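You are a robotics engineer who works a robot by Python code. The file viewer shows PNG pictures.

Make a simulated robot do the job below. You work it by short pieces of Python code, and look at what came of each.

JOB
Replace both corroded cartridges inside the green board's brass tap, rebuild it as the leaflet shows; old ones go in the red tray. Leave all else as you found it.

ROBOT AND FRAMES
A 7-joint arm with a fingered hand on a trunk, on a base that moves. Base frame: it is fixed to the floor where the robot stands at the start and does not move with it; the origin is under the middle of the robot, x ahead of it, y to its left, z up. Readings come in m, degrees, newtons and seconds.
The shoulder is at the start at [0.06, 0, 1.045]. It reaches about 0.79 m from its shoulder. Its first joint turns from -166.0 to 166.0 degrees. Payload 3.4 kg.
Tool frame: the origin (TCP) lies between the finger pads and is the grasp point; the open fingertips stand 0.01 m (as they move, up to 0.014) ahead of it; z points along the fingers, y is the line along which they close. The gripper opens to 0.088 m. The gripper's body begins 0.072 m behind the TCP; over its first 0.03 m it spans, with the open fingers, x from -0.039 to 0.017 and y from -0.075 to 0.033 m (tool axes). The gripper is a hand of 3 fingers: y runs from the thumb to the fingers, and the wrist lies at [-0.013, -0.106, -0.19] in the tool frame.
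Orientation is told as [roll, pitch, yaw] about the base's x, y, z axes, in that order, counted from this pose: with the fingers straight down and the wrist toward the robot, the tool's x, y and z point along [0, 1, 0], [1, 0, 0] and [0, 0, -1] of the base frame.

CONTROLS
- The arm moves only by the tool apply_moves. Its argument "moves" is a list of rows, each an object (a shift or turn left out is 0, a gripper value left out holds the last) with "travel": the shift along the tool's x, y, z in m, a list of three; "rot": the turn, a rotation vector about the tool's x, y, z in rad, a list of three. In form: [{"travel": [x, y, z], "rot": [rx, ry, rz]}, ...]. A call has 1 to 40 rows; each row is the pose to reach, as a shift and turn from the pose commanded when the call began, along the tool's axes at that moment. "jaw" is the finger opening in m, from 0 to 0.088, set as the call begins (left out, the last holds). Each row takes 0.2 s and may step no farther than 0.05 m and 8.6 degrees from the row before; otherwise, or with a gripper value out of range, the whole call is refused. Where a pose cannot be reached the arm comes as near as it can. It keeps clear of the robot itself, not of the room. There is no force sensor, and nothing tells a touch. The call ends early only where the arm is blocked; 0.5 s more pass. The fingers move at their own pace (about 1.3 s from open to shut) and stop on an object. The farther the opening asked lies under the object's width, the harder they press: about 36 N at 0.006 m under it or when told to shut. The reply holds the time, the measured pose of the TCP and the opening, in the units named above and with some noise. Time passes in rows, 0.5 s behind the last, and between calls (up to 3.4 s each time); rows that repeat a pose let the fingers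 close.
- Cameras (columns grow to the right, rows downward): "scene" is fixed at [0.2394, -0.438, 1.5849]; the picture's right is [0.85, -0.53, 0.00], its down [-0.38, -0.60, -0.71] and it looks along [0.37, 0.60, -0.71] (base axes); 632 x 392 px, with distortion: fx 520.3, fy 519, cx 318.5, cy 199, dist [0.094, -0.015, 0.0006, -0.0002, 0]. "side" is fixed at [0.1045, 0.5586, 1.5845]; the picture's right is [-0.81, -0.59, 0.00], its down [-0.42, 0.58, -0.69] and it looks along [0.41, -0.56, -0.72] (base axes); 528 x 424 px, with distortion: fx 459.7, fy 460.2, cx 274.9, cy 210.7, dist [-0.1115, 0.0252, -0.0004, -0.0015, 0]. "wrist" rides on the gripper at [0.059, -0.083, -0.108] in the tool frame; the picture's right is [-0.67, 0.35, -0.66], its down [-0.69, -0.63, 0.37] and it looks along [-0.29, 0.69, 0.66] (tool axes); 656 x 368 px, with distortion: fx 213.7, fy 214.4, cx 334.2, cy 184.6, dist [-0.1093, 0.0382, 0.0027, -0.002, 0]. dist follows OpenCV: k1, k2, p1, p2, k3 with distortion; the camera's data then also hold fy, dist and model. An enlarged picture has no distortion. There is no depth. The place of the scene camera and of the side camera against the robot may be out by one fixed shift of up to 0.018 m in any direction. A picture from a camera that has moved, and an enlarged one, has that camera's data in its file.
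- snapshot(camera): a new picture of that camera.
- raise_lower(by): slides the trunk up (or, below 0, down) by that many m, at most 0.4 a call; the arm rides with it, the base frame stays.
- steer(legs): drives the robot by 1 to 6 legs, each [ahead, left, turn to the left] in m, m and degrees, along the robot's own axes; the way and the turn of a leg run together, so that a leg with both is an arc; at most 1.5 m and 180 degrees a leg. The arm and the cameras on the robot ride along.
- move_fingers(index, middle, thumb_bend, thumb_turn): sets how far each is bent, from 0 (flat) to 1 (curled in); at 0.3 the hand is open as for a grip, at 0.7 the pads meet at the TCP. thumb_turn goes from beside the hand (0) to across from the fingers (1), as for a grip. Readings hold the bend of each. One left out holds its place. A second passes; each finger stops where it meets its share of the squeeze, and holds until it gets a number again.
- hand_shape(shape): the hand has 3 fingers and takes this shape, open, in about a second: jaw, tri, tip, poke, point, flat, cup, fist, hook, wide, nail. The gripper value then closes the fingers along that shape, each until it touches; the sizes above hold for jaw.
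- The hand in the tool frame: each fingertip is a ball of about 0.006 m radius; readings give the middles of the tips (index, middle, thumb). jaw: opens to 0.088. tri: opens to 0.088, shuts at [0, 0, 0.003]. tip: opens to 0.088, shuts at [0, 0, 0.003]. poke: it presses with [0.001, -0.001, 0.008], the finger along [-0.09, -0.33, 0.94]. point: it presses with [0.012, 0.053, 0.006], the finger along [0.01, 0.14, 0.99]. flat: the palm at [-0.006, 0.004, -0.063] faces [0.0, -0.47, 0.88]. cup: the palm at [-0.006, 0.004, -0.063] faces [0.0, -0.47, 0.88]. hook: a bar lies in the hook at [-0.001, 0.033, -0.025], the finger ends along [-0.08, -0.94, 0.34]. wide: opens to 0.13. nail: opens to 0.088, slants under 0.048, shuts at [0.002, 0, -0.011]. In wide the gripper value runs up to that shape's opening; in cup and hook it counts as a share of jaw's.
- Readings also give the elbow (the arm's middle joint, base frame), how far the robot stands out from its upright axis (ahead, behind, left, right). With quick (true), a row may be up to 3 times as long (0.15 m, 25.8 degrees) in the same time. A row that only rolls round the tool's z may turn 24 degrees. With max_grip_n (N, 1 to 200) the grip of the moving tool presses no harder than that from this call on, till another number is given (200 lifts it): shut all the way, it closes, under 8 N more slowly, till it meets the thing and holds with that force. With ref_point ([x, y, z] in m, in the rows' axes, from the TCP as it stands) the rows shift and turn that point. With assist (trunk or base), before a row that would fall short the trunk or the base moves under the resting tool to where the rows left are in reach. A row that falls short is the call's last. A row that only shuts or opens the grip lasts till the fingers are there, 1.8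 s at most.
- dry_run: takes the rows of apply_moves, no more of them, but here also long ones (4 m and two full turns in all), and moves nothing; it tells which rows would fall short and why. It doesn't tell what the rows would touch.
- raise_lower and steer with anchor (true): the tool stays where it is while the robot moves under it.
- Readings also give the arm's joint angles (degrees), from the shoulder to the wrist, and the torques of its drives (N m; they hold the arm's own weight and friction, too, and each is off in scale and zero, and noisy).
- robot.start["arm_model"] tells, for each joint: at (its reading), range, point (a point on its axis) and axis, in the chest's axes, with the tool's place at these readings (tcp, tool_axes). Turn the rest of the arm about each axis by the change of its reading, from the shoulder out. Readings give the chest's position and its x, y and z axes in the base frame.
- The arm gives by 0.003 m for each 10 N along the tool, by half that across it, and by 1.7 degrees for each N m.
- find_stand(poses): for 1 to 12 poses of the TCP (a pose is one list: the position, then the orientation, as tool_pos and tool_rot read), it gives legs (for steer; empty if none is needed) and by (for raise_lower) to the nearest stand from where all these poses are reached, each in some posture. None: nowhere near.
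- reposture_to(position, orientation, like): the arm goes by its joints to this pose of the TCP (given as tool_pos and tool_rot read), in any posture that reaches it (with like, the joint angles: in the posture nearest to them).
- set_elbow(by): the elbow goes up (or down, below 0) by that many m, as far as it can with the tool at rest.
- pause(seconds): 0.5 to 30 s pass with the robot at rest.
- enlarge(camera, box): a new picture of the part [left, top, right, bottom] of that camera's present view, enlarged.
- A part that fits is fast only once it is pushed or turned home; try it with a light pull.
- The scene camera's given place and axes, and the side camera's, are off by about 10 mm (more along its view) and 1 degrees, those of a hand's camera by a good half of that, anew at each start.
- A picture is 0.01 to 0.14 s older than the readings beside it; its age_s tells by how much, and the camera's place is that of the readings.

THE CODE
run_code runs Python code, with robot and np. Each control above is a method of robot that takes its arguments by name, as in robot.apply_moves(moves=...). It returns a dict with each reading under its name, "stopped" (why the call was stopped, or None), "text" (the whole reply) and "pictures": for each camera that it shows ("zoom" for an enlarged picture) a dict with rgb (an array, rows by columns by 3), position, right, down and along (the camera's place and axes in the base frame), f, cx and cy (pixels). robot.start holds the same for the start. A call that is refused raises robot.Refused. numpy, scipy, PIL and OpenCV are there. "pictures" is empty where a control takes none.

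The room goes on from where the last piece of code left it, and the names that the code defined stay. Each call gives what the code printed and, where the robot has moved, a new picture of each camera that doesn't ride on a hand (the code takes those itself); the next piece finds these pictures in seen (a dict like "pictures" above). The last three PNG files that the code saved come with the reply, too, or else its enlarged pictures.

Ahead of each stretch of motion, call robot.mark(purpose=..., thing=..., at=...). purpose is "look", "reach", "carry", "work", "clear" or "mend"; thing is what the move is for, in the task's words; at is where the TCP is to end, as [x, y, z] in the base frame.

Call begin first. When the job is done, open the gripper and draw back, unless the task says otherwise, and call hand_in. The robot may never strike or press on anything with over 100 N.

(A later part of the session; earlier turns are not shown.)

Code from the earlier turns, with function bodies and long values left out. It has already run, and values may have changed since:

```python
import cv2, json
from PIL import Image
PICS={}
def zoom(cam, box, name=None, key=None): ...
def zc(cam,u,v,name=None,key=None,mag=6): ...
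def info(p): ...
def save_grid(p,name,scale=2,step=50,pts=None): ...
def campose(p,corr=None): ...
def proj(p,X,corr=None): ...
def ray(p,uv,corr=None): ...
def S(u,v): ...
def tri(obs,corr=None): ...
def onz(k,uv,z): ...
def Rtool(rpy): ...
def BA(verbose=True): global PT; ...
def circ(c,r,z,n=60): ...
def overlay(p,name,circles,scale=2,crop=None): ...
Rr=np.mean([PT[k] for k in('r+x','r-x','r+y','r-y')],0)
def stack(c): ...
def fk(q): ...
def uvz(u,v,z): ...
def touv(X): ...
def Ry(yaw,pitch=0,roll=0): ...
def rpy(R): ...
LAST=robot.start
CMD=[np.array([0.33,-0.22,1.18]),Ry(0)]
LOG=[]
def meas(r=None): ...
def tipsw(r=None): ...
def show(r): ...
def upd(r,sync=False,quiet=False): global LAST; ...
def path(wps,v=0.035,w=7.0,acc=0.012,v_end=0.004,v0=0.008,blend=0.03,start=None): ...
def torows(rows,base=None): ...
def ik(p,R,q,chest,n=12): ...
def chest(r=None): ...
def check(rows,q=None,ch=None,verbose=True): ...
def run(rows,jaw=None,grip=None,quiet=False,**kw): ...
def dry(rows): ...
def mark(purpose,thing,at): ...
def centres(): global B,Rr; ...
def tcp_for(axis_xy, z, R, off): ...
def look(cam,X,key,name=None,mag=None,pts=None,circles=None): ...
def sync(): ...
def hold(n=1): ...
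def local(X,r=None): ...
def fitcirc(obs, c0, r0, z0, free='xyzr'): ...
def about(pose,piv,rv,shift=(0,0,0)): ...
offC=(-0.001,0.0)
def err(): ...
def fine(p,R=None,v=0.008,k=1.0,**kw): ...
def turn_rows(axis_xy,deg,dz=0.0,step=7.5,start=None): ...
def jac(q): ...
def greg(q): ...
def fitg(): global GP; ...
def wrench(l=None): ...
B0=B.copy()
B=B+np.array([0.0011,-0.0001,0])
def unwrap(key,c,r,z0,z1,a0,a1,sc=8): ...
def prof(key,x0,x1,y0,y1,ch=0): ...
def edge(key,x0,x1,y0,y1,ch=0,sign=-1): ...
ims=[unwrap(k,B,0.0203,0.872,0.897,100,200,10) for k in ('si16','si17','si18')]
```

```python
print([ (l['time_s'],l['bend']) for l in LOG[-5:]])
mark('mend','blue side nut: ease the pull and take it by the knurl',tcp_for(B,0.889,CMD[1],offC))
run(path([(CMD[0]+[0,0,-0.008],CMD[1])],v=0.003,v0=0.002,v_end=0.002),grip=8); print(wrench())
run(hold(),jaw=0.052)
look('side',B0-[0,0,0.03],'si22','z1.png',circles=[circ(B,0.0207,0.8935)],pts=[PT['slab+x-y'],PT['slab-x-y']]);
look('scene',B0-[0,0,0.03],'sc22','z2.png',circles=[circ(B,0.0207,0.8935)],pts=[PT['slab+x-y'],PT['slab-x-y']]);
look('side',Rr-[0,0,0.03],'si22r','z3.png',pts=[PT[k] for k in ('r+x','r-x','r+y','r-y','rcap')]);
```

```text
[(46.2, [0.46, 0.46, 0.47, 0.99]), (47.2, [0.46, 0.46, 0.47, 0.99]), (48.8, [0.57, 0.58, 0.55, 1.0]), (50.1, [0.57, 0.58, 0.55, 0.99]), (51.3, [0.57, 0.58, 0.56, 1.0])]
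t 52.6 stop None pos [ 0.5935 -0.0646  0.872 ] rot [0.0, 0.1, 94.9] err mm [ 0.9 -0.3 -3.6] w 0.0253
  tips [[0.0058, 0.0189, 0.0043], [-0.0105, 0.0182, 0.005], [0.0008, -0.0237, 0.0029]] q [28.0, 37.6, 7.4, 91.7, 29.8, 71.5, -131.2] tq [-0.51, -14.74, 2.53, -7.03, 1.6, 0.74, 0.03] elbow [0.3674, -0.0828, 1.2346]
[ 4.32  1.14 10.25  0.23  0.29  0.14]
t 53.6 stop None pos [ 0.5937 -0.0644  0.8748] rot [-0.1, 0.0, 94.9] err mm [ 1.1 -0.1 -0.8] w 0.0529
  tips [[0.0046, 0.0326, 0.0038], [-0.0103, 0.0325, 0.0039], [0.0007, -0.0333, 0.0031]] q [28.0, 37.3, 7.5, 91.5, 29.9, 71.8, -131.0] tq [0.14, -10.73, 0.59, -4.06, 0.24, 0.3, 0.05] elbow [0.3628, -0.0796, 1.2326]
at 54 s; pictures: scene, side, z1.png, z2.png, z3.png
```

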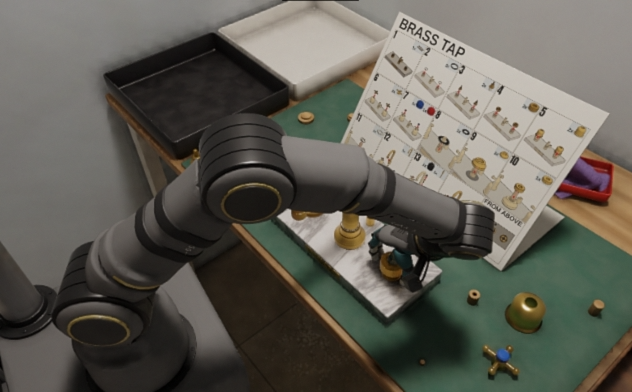

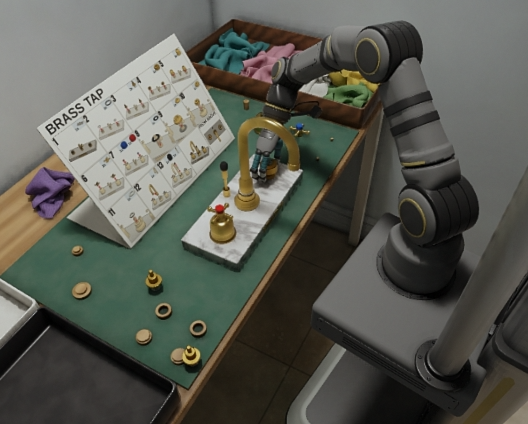

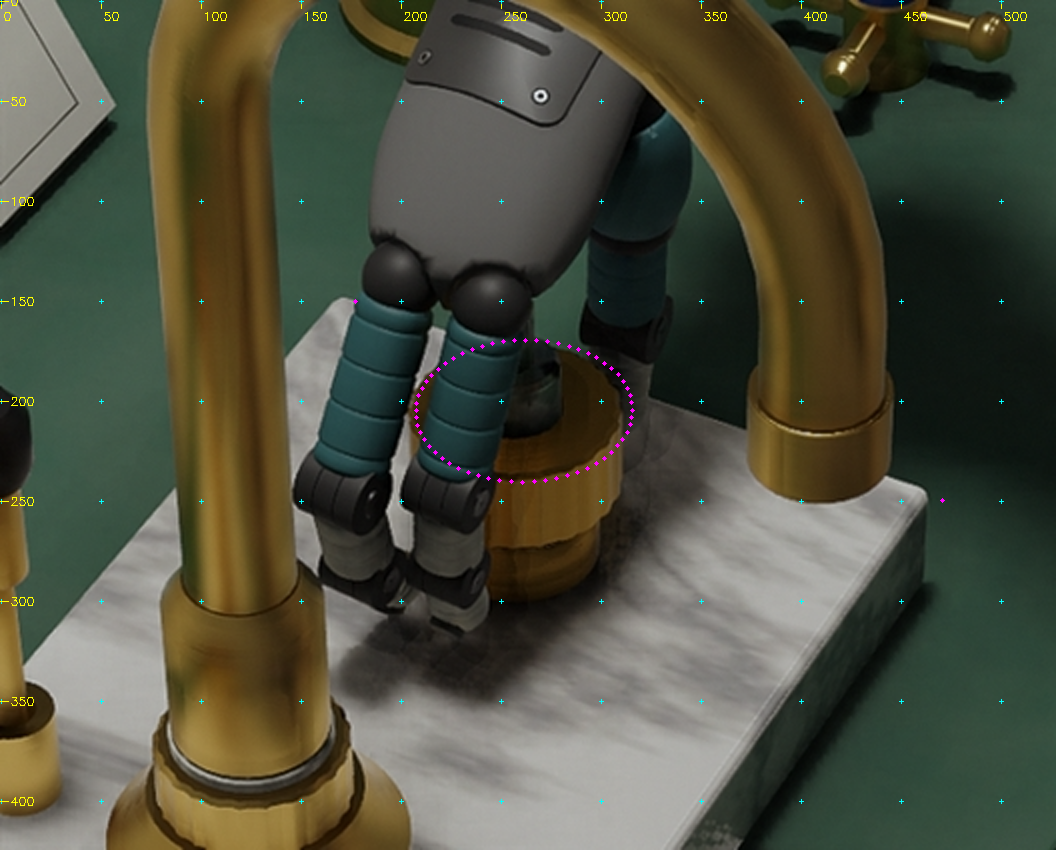

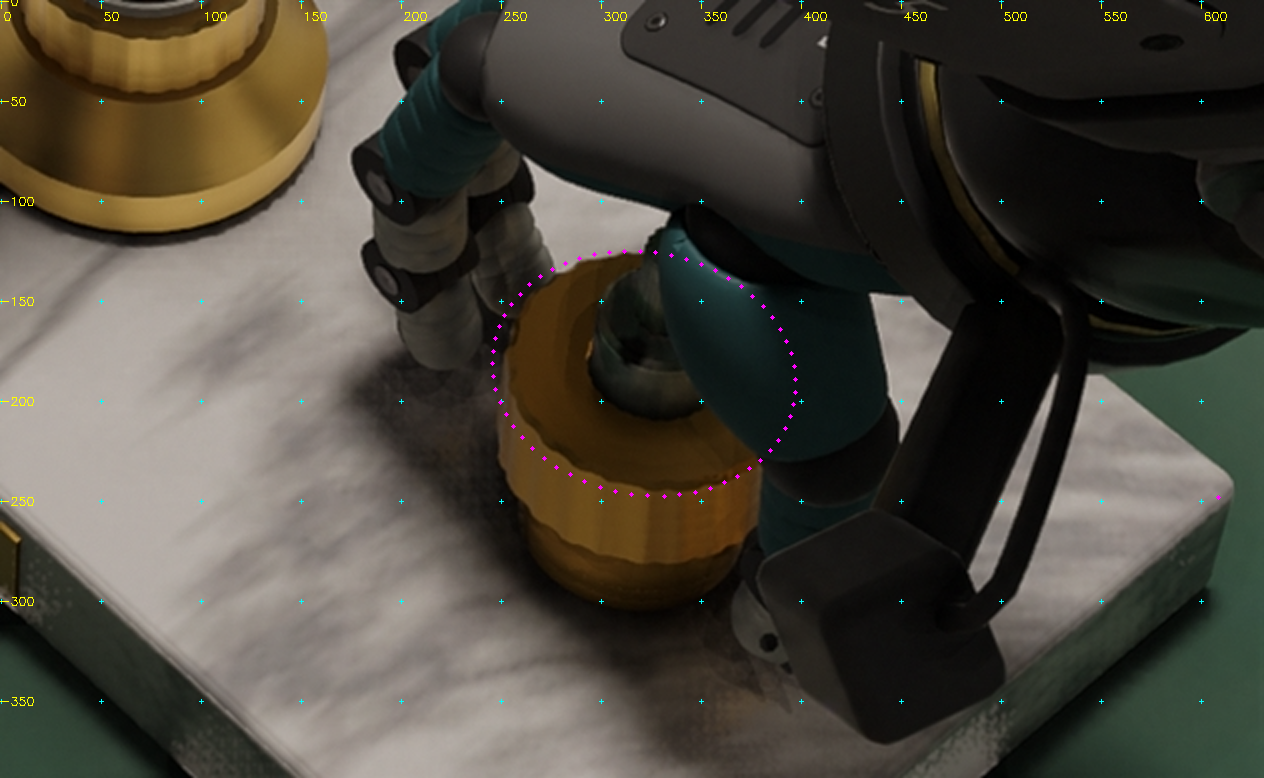

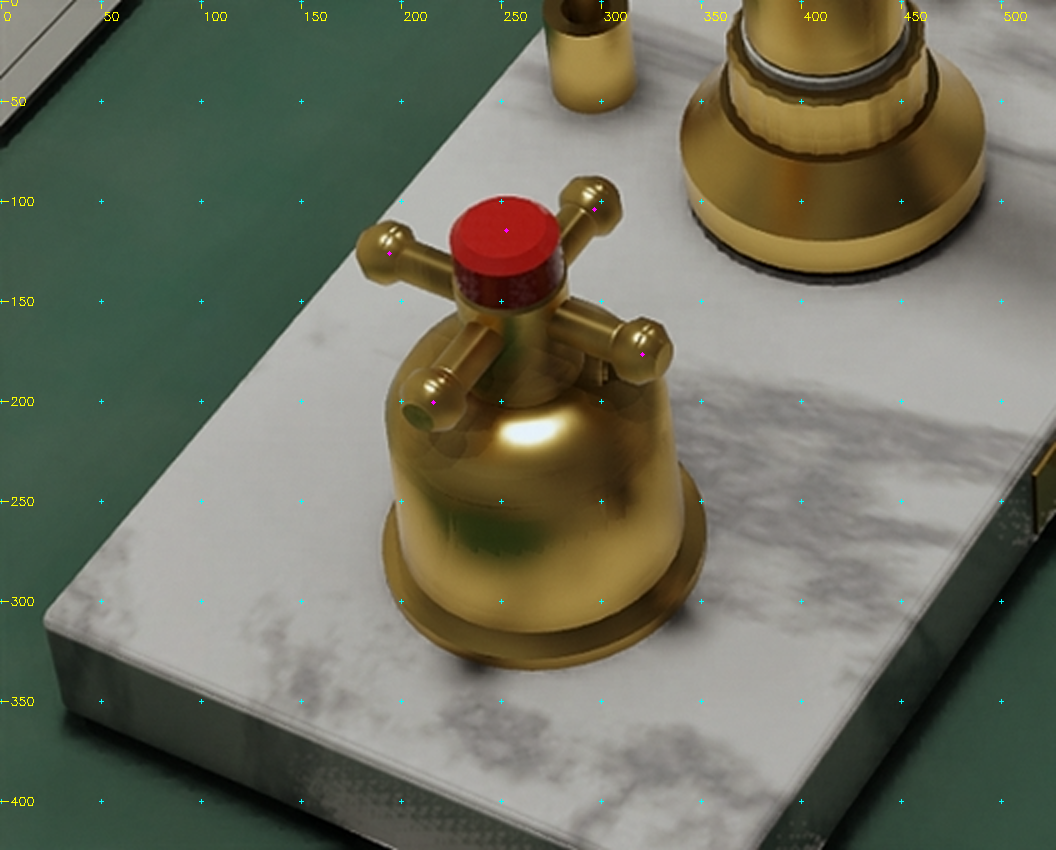

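```python
d1=onz('si22',S(926,491),0.856)-onz('si9',S(941,499),0.856); d2=onz('sc22',S(1234,485),0.856)-onz('sc9',S(1218,497),0.856); d3=onz('si22r',S(504.7,228.3),0.937)-onz('si22r',S(506,230),0.937)
print(d1,d2,d3)
print(fitcirc([('si22',[(623,418),(515,478)]),('sc22',[(502,380),(660,495),(645,250)])],B,0.0207,0.8935,'xy'))
B=B0+np.array([0.0029,0.0002,0]); Rr0=Rr.copy(); Rr=Rr+np.array([0.0004,0,0])
fine(tcp_for(B,0.889,CMD[1],(0.000,0)),k=0.7)
run(hold(),jaw=0.0,grip=12); print(wrench(),LAST['bend'],local([B[0],B[1],0.889]))
look('side',B0-[0,0,0.03],'si23'); look('wrist',B-[0,0,0.03],'w23','z3.png',pts=tipsw())
```

```text
[ 0.0037 -0.0002  0.    ] [0.0033 0.0004 0.    ] [ 0.0004 -0.0002  0.    ]
({'x': 0.5964, 'y': -0.0656, 'z': 0.8935, 'r': 0.0207}, array([-0.6 , -0.03,  0.33,  0.25, -0.22]))
t 54.6 stop None pos [ 0.5976 -0.0643  0.889 ] rot [-0.1, 0.0, 94.9] err mm [ 1.6  0.5 -0.6] w 0.0538
  tips [[0.0046, 0.0326, 0.0038], [-0.0103, 0.0325, 0.0039], [0.0007, -0.0333, 0.0031]] q [27.8, 36.5, 7.6, 89.9, 29.7, 73.9, -129.5] tq [-0.08, -11.5, 0.68, -4.56, 0.26, 0.35, 0.08] elbow [0.3625, -0.0827, 1.235]
t 57.0 stop None pos [ 0.5978 -0.0643  0.8891] rot [-0.1, -0.2, 95.0] err mm [ 1.8  0.5 -0.5] w 0.0334
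  tips [[0.0055, 0.023, 0.0035], [-0.009, 0.0218, 0.0032], [0.0008, -0.0252, 0.002]] q [27.9, 36.6, 7.6, 89.8, 29.7, 74.0, -129.5] tq [1.15, -12.0, -0.26, -5.19, 0.02, 0.07, -0.01] elbow [0.3625, -0.0827, 1.235]
[ 0.72 -2.76  2.46  0.04  0.08  0.07] [0.55, 0.56, 0.55, 1.0] [ 0.001  -0.0005  0.0001]
at 57 s; pictures: scene, side, z3.png
```

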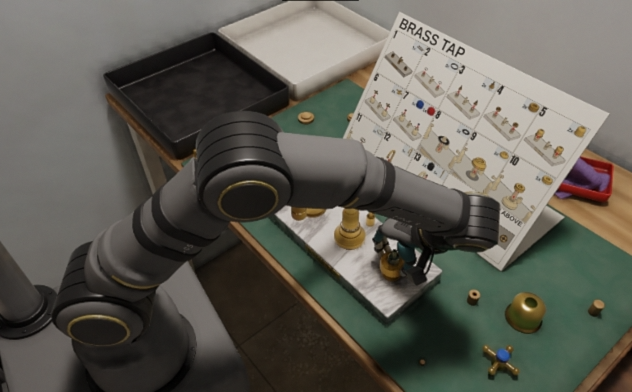

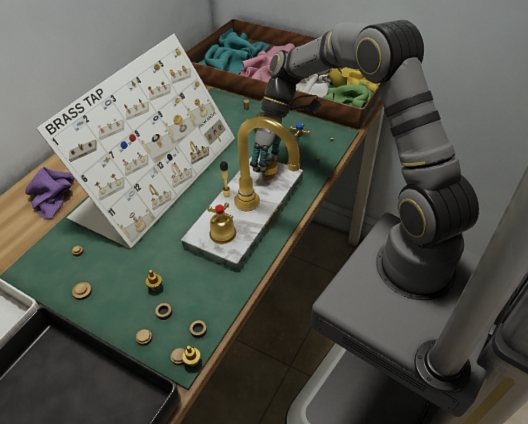

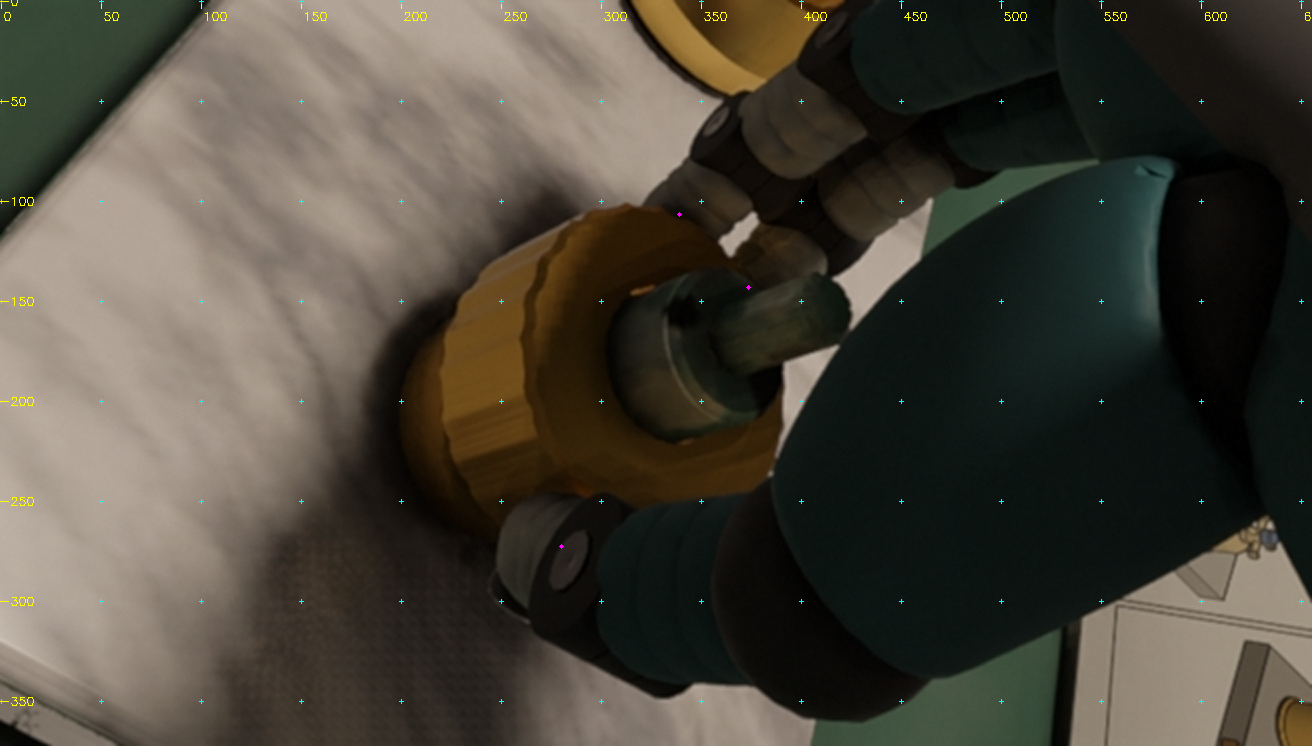

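```python
mark('work','blue side nut: unscrew',CMD[0])
run(turn_rows(B,22,0,step=7.5)); print(wrench(),LAST['bend'],local([B[0],B[1],0.889]))
look('wrist',B-[0,0,0.03],'w24','z1.png',pts=tipsw()); look('side',B0-[0,0,0.03],'si24','z2.png')
ims=[unwrap(k,B,0.0203,0.872,0.897,100,200,10) for k in ('si22','si23','si24')]
Image.fromarray(np.vstack(ims)).save('z3.png')
for k in ('si22','si23','si24'): print(k,'nut bottom',edge(k,560,575,530,556),'body bottom',edge(k,555,565,585,612))
```

```text
t 58.4 stop None pos [ 0.5977 -0.0644  0.8895] rot [-0.1, 0.0, 117.0] err mm [ 1.6  0.7 -0.1] w 0.0329
  tips [[0.0055, 0.023, 0.0035], [-0.0102, 0.0196, 0.003], [0.0018, -0.0233, 0.0024]] q [23.8, 42.5, 7.4, 79.6, 20.8, 85.6, -140.8] tq [1.48, -12.17, -0.81, -4.78, -0.8, 0.76, -0.06] elbow [0.3851, -0.077, 1.2161]
[-0.18 -4.35  2.51  0.13  0.44  0.41] [0.55, 0.57, 0.55, 1.0] [ 0.001  -0.      0.0005]
si22 nut bottom 539.37 body bottom 592.92
si23 nut bottom 539.33 body bottom 593.02
si24 nut bottom 539.09 body bottom 592.98
at 58 s; pictures: scene, side, z1.png, z2.png, z3.png
```

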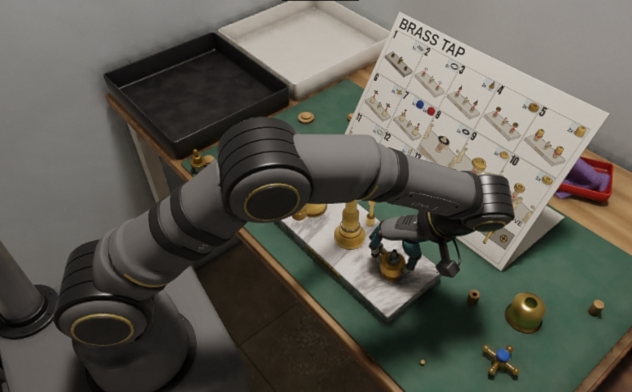

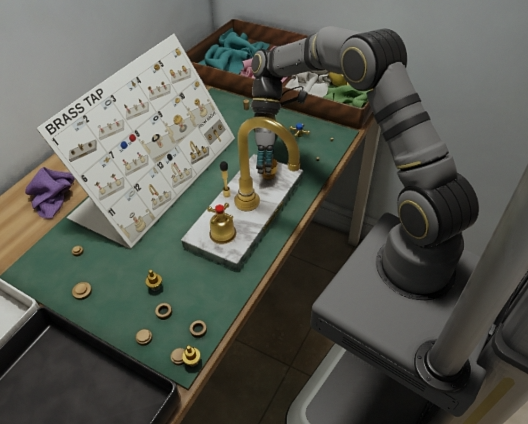

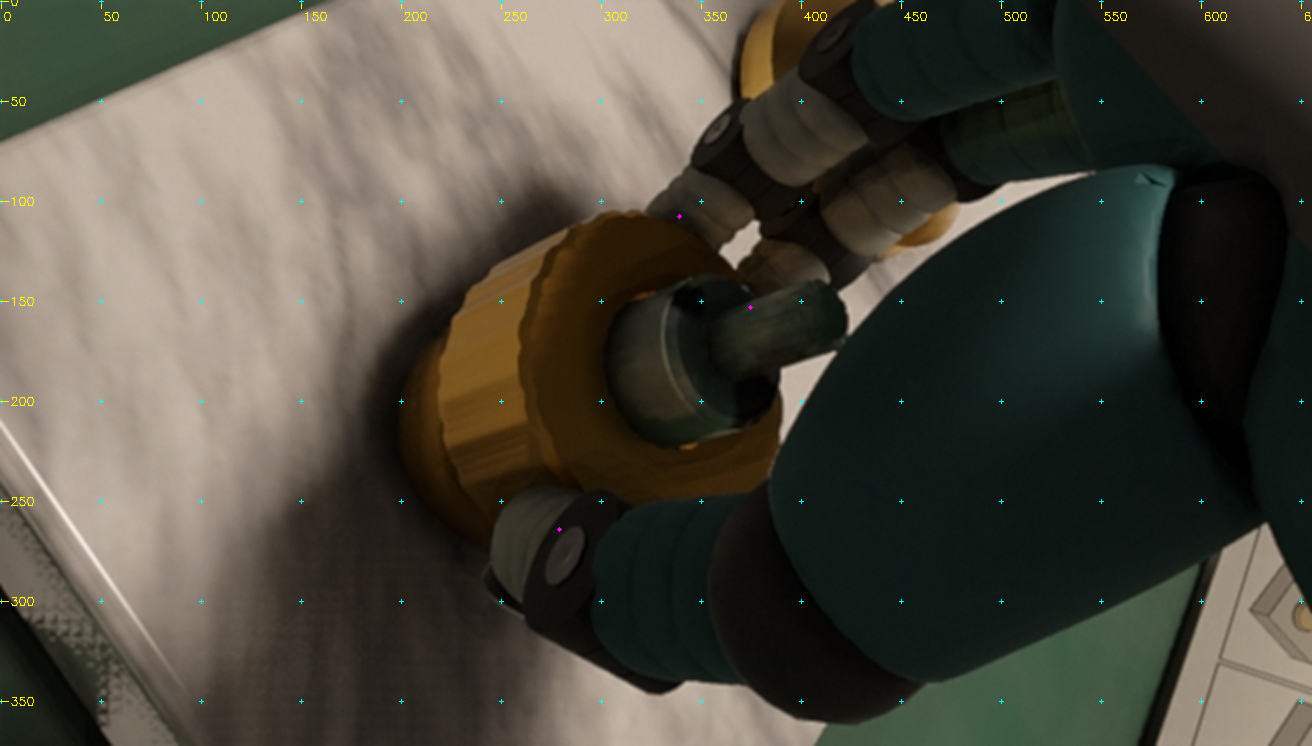

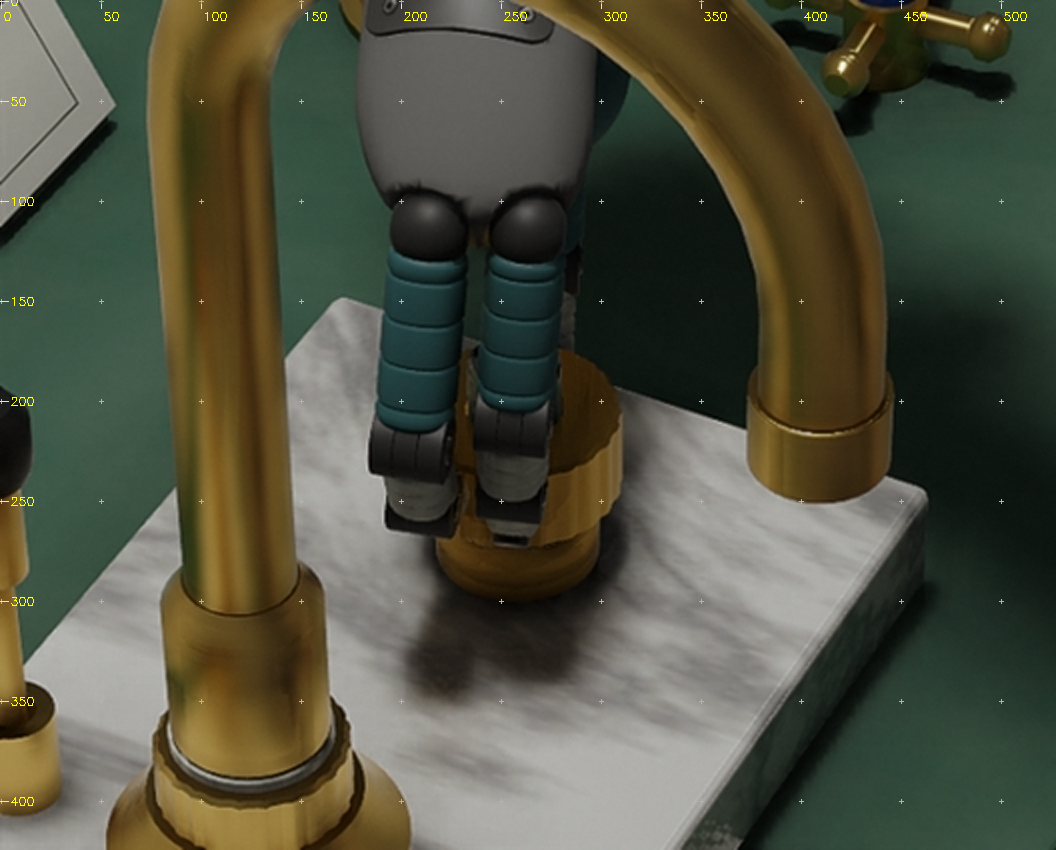

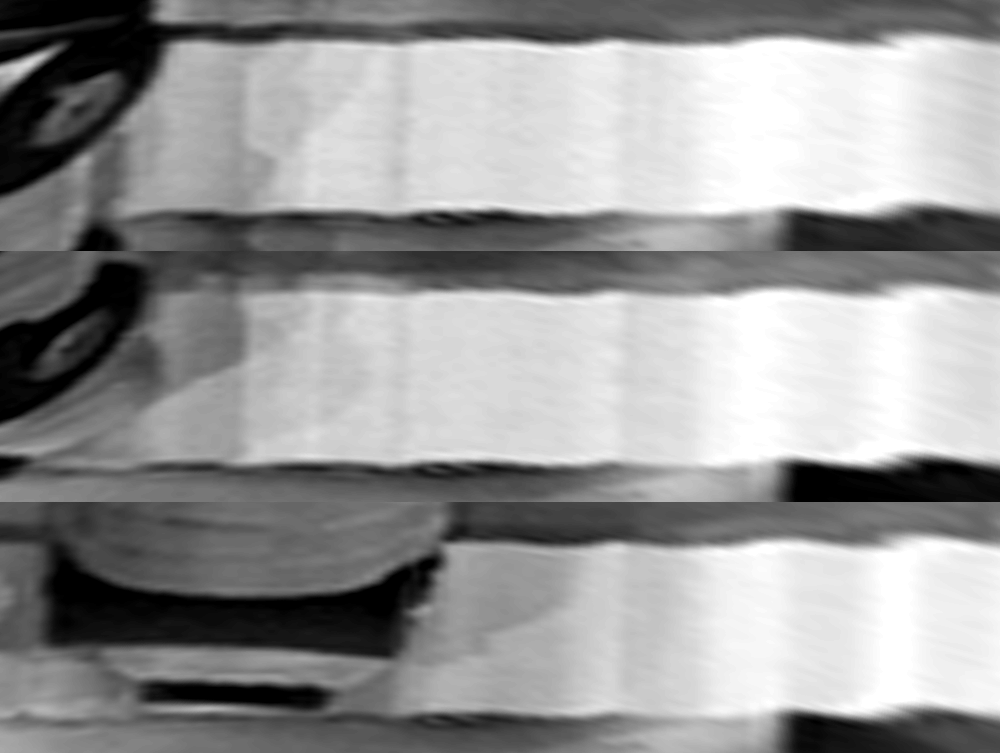

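```python
def polar(key,c,z,r0,r1,a0,a1,sc=4):
    p=PICS[key]; A=np.radians(np.arange(a0,a1,1/sc)); Rs=np.arange(r0,r1,0.00005)
    aa,rr=np.meshgrid(A,Rs); X=np.c_[c[0]+(rr*np.cos(aa)).ravel(),c[1]+(rr*np.sin(aa)).ravel(),np.full(aa.size,z)]
    uv=proj(p,X).reshape(aa.shape+(2,)).astype(np.float32)
    return cv2.remap(p['rgb'].astype(np.float32),uv[...,0],uv[...,1],cv2.INTER_CUBIC)[...,0],A,Rs
def phase(key,c,z,a0,a1,sign,N=24,r0=0.0188,r1=0.0225):
    im,A,Rs=polar(key,c,z,r0,r1,a0,a1); im=cv2.GaussianBlur(im,(0,0),2)
    d=np.clip(np.gradient(im,axis=0)*sign,0,None)**3; r=(d*Rs[:,None]).sum(0)/d.sum(0)
    M=np.c_[np.ones_like(A),np.cos(A),np.sin(A),np.cos(N*A),np.sin(N*A)]
    x=np.linalg.lstsq(M,r*1000,rcond=None)[0]
    return 'r %.2f amp %.3f phase %.2f res %.3f'%(r.mean()*1000,np.hypot(x[3],x[4]),(np.degrees(np.arctan2(x[4],x[3]))/N)%(360/N),(M@x-r*1000).std())
B1=B0+np.array([0.0011,0,0])
for N in (22,24,26): print(N,phase('sc9',B0,0.8935,190,290,1,N))
for k,c in (('si9',B0),('si11',B0),('si12',B1),('si13',B1),('si15',B1),('si16',B1),('si17',B1),('si18',B1),('si19',B1),('si20',B1),('si22',B),('si23',B),('si24',B)):
    print(k,'bottom',phase(k,c,0.8755,135,175,-1),'| top',phase(k,c,0.8935,145,195,1) if k not in('si9','si11') else '')
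look('scene',B0-[0,0,0.03],'sc24','z1.png')
for k,c in (('sc9',B0),('sc22',B),('sc24',B)): print(k,'top',phase(k,c,0.8935,195,260,1),'bottom',phase(k,c,0.8755,200,270,-1))
```

```text
22 r 20.93 amp 0.015 phase 9.23 res 0.170
24 r 20.93 amp 0.153 phase 1.26 res 0.132
26 r 20.93 amp 0.168 phase 5.57 res 0.122
si9 bottom r 20.46 amp 0.028 phase 9.52 res 0.303 | top 
si11 bottom r 20.27 amp 0.138 phase 13.82 res 0.175 | top 
si12 bottom r 20.24 amp 0.167 phase 5.31 res 0.098 | top r 20.88 amp 0.221 phase 2.32 res 0.193
si13 bottom r 20.25 amp 0.163 phase 5.56 res 0.114 | top r 20.91 amp 0.177 phase 3.94 res 0.078
si15 bottom r 20.28 amp 0.184 phase 6.20 res 0.156 | top r 20.84 amp 0.192 phase 5.21 res 0.211
si16 bottom r 20.31 amp 0.203 phase 6.45 res 0.171 | top r 20.92 amp 0.168 phase 4.28 res 0.148
si17 bottom r 20.28 amp 0.204 phase 6.49 res 0.177 | top r 20.87 amp 0.122 phase 3.93 res 0.111
si18 bottom r 20.30 amp 0.232 phase 6.61 res 0.201 | top r 20.86 amp 0.119 phase 4.09 res 0.129
si19 bottom r 20.29 amp 0.255 phase 6.19 res 0.170 | top r 20.90 amp 0.195 phase 3.68 res 0.080
si20 bottom r 20.18 amp 0.231 phase 6.08 res 0.204 | top r 20.73 amp 0.216 phase 3.82 res 0.075
si22 bottom r 20.10 amp 0.183 phase 5.77 res 0.094 | top r 20.77 amp 0.210 phase 4.09 res 0.085
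si23 bottom r 20.19 amp 0.222 phase 6.52 res 0.179 | top r 20.76 amp 0.216 phase 4.25 res 0.073
si24 bottom r 20.21 amp 0.289 phase 6.60 res 0.206 | top r 20.79 amp 0.218 phase 4.05 res 0.083
sc9 top r 21.02 amp 0.157 phase 1.88 res 0.111 bottom r 20.37 amp 0.152 phase 1.46 res 0.095
sc22 top r 20.95 amp 0.166 phase 6.63 res 0.108 bottom r 20.36 amp 0.182 phase 6.27 res 0.093
sc24 top r 20.88 amp 0.114 phase 8.67 res 0.276 bottom r 20.37 amp 0.188 phase 6.13 res 0.110
at 58 s; pictures: z1.png
```

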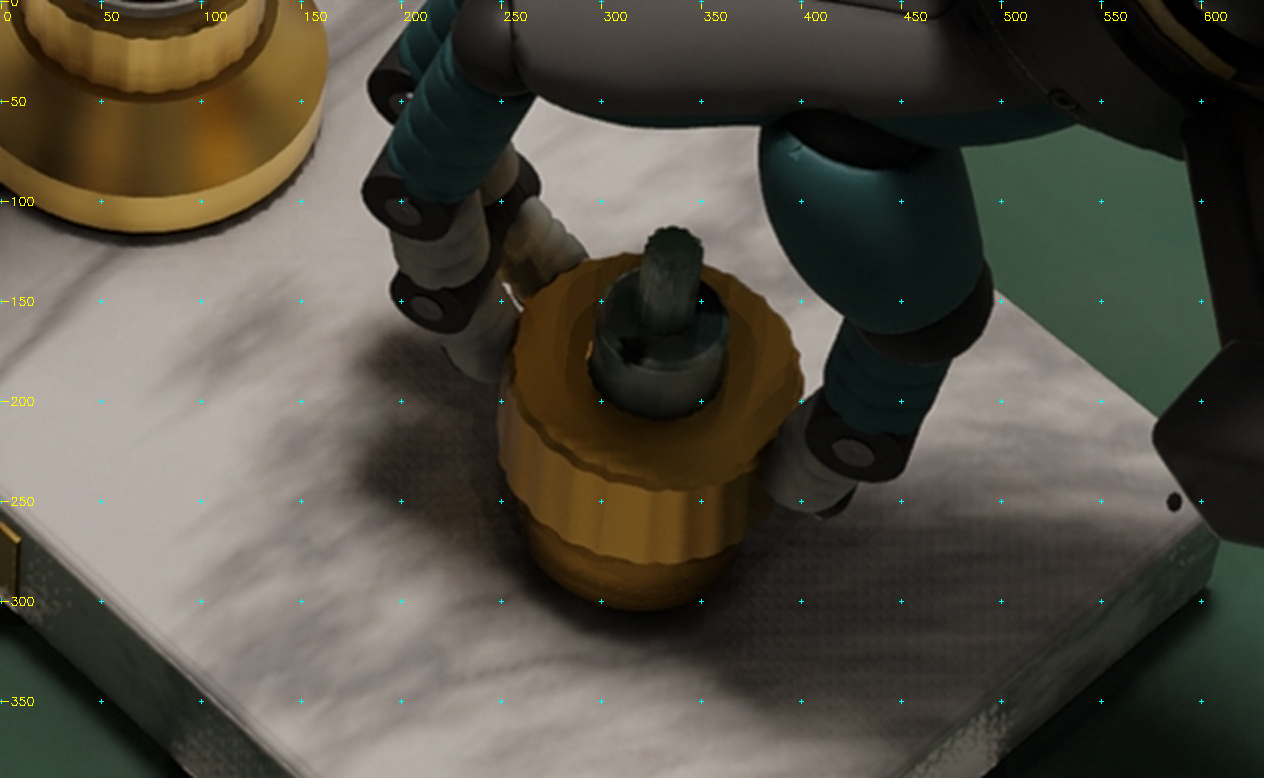

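```python
run(turn_rows(B,-14,0,step=7.5)); print(wrench(),LAST['bend'],local([B[0],B[1],0.889]))
look('wrist',B-[0,0,0.03],'w25','z1.png',pts=tipsw()); look('side',B0-[0,0,0.03],'si25'); look('scene',B0-[0,0,0.03],'sc25','z2.png')
for k in ('sc24','sc25'): print(k,'top',phase(k,B,0.8935,195,250,1),'bottom',phase(k,B,0.8755,200,260,-1))
for k in ('si24','si25'): print(k,'bottom',phase(k,B,0.8755,135,175,-1),'| top',phase(k,B,0.8935,145,195,1))
```

```text
t 59.7 stop None pos [ 0.5968 -0.0642  0.8901] rot [-0.1, 0.0, 103.3] err mm [0.8 0.7 0.5] w 0.0327
  tips [[0.0055, 0.0223, 0.0021], [-0.0087, 0.022, 0.0026], [-0.0039, -0.0242, 0.0015]] q [25.8, 38.7, 6.5, 86.0, 26.8, 78.7, -134.0] tq [0.86, -13.02, -0.08, -5.37, 0.32, -0.41, 0.07] elbow [0.3704, -0.0771, 1.2252]
[ 0.77 -1.16  2.29 -0.23 -0.38 -0.31] [0.56, 0.56, 0.56, 1.0] [ 0.0001 -0.0007  0.0011]
sc24 top r 20.92 amp 0.128 phase 7.26 res 0.175 bottom r 20.35 amp 0.176 phase 6.44 res 0.090
sc25 top r 20.78 amp 0.057 phase 3.87 res 0.339 bottom r 20.35 amp 0.179 phase 6.25 res 0.095
si24 bottom r 20.21 amp 0.289 phase 6.60 res 0.206 | top r 20.79 amp 0.218 phase 4.05 res 0.083
si25 bottom r 20.20 amp 0.262 phase 6.40 res 0.183 | top r 20.75 amp 0.208 phase 4.10 res 0.090
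at 60 s; pictures: scene, side, z1.png, z2.png
```

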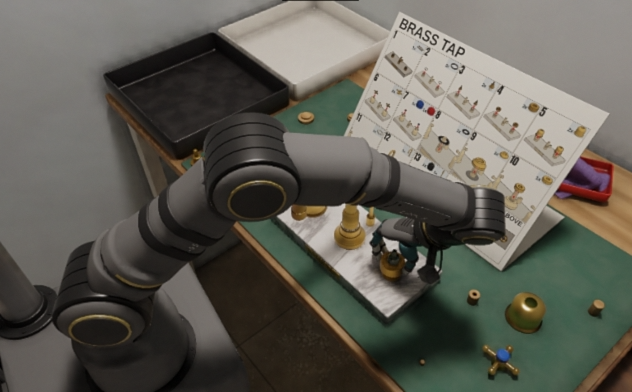

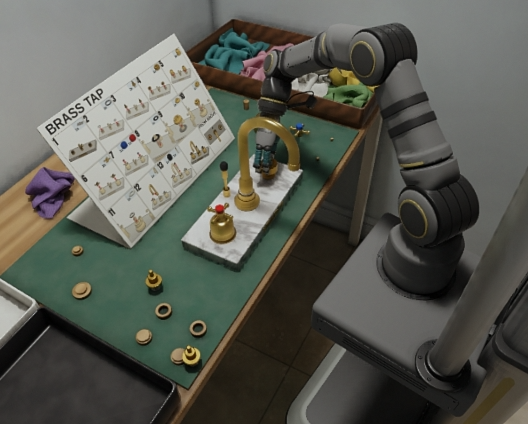

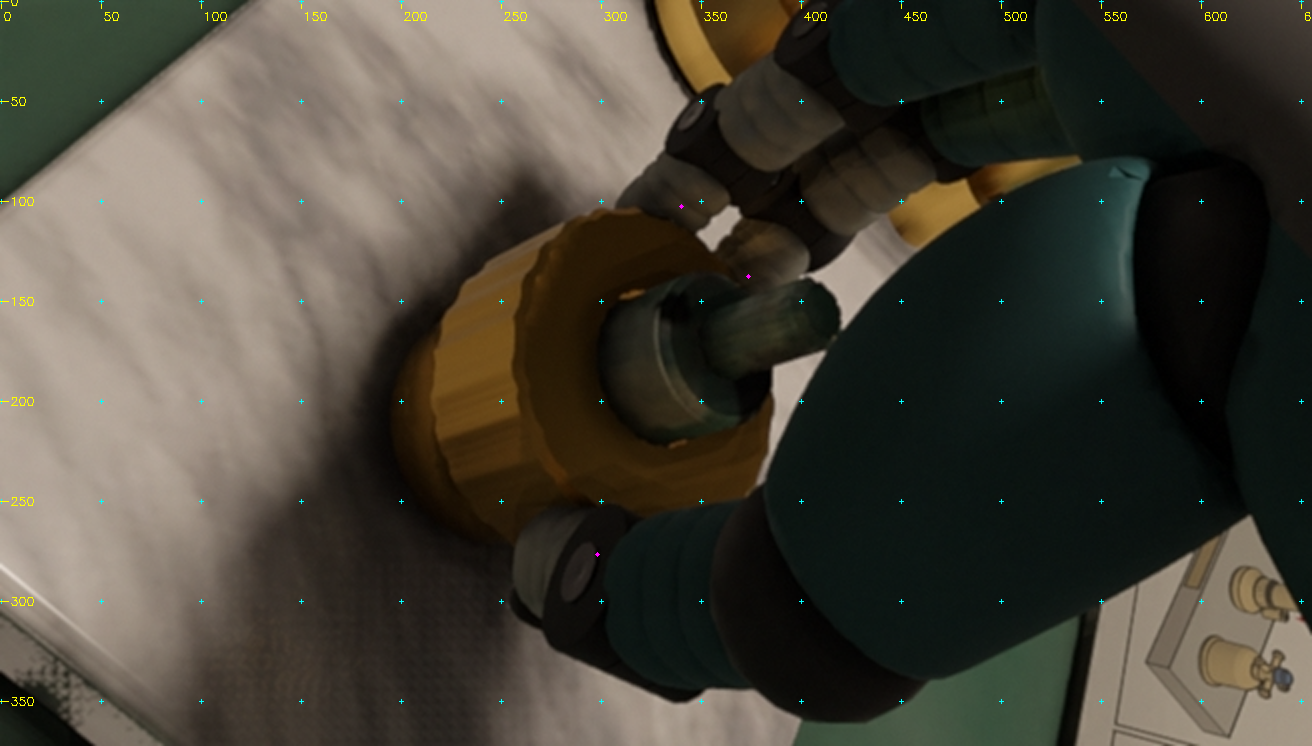

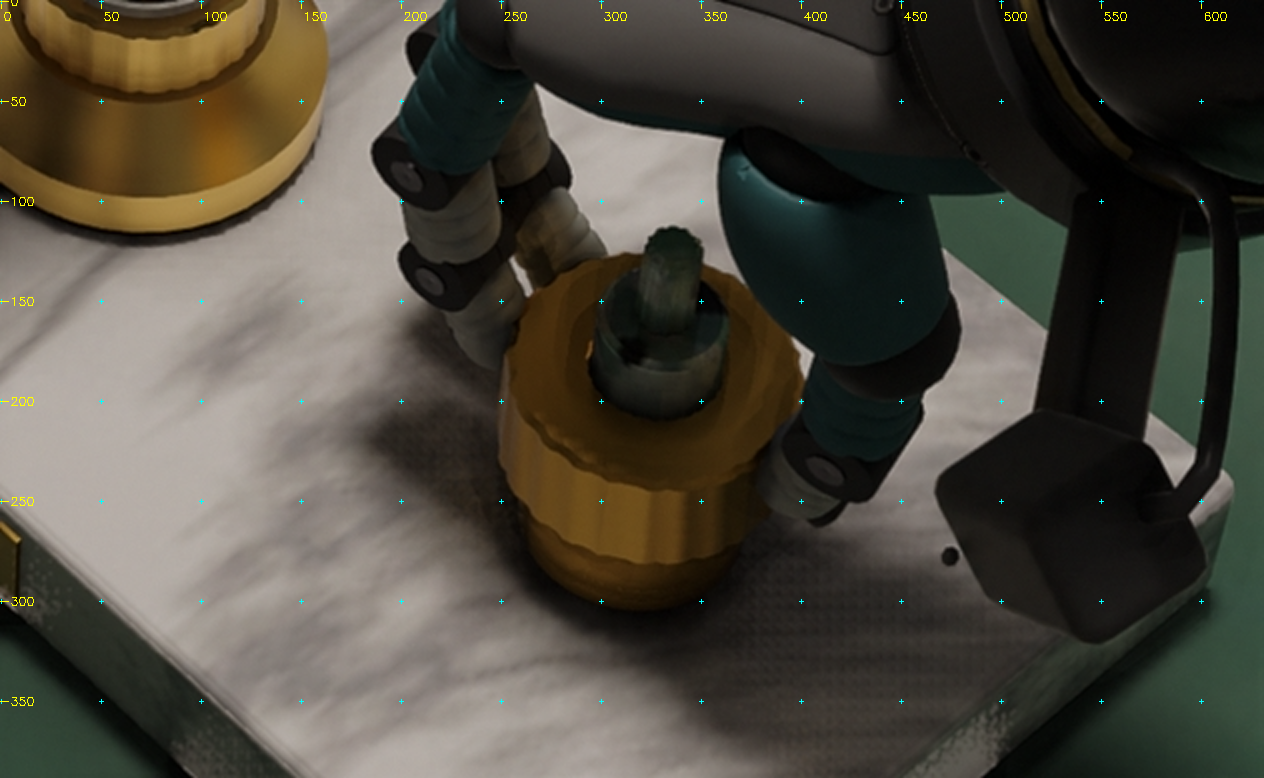

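```python
def twist_rows(axis_xy,angs,shifts,dzs=None,start=None):
    s=start or CMD; piv=np.array([axis_xy[0],axis_xy[1],0.0])-np.r_[err()[:2],0]; out=[]
    for i,(a,sh) in enumerate(zip(angs,shifts)):
        p,R=about(s,piv,[0,0,a],(0,0,0 if dzs is None else dzs[i])); out.append((p+R@np.array([sh,0,0]),R))
    return out
run(turn_rows(B,2,0,step=4)+[turn_rows(B,2,0,step=4)[-1]]*4,jaw=0.0,grip=200); print(wrench(),LAST['bend'],local([B[0],B[1],0.889]))
rows=twist_rows(B,[8,18,28,36],[-0.0012,-0.003,-0.0038,-0.0038])
run(rows,quick=True); print(wrench(),LAST['bend'],local([B[0],B[1],0.889]))
look('wrist',B-[0,0,0.03],'w26','z1.png',pts=tipsw()); look('side',B0-[0,0,0.03],'si26','z3.png'); look('scene',B0-[0,0,0.03],'sc26','z2.png')
for k in ('sc25','sc26'): print(k,'top',phase(k,B,0.8935,195,250,1),'bottom',phase(k,B,0.8755,200,260,-1))
```

```text
t 61.0 stop None pos [ 0.5977 -0.0634  0.8898] rot [0.0, 0.0, 105.6] err mm [1.7 1.5 0.2] w 0.0252
  tips [[0.0065, 0.0214, 0.0032], [-0.0078, 0.02, 0.0027], [-0.002, -0.0228, 0.0026]] q [25.5, 39.5, 6.8, 84.8, 25.8, 79.9, -135.0] tq [1.19, -10.45, -0.69, -4.42, -0.27, 0.14, 0.15] elbow [0.3726, -0.0761, 1.2241]
[ 1.71 -3.25 -0.97  0.27  0.56  0.11] [0.56, 0.57, 0.6, 1.0] [ 0.0012 -0.0012  0.0008]
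t 62.4 stop None pos [ 0.6017 -0.0603  0.8889] rot [-0.2, 0.1, 140.6] err mm [ 4.3  1.4 -0.7] w 0.023
  tips [[0.0028, 0.0224, 0.0025], [-0.0105, 0.0153, 0.0031], [0.0144, -0.0218, 0.0019]] q [20.2, 47.6, 10.4, 71.1, 9.2, 94.7, -153.5] tq [2.84, -12.31, -1.95, -3.78, -1.77, 1.43, 0.0] elbow [0.406, -0.072, 1.1971]
[-4.14 -6.88  2.01  0.14  0.3   0.39] [0.56, 0.62, 0.55, 0.92] [ 0.0066  0.0009 -0.0001]
sc25 top r 20.78 amp 0.057 phase 3.87 res 0.339 bottom r 20.35 amp 0.179 phase 6.25 res 0.095
sc26 top r 20.92 amp 0.121 phase 10.79 res 0.167 bottom r 20.35 amp 0.185 phase 9.35 res 0.091
at 62 s; pictures: scene, side, z1.png, z3.png, z2.png
```

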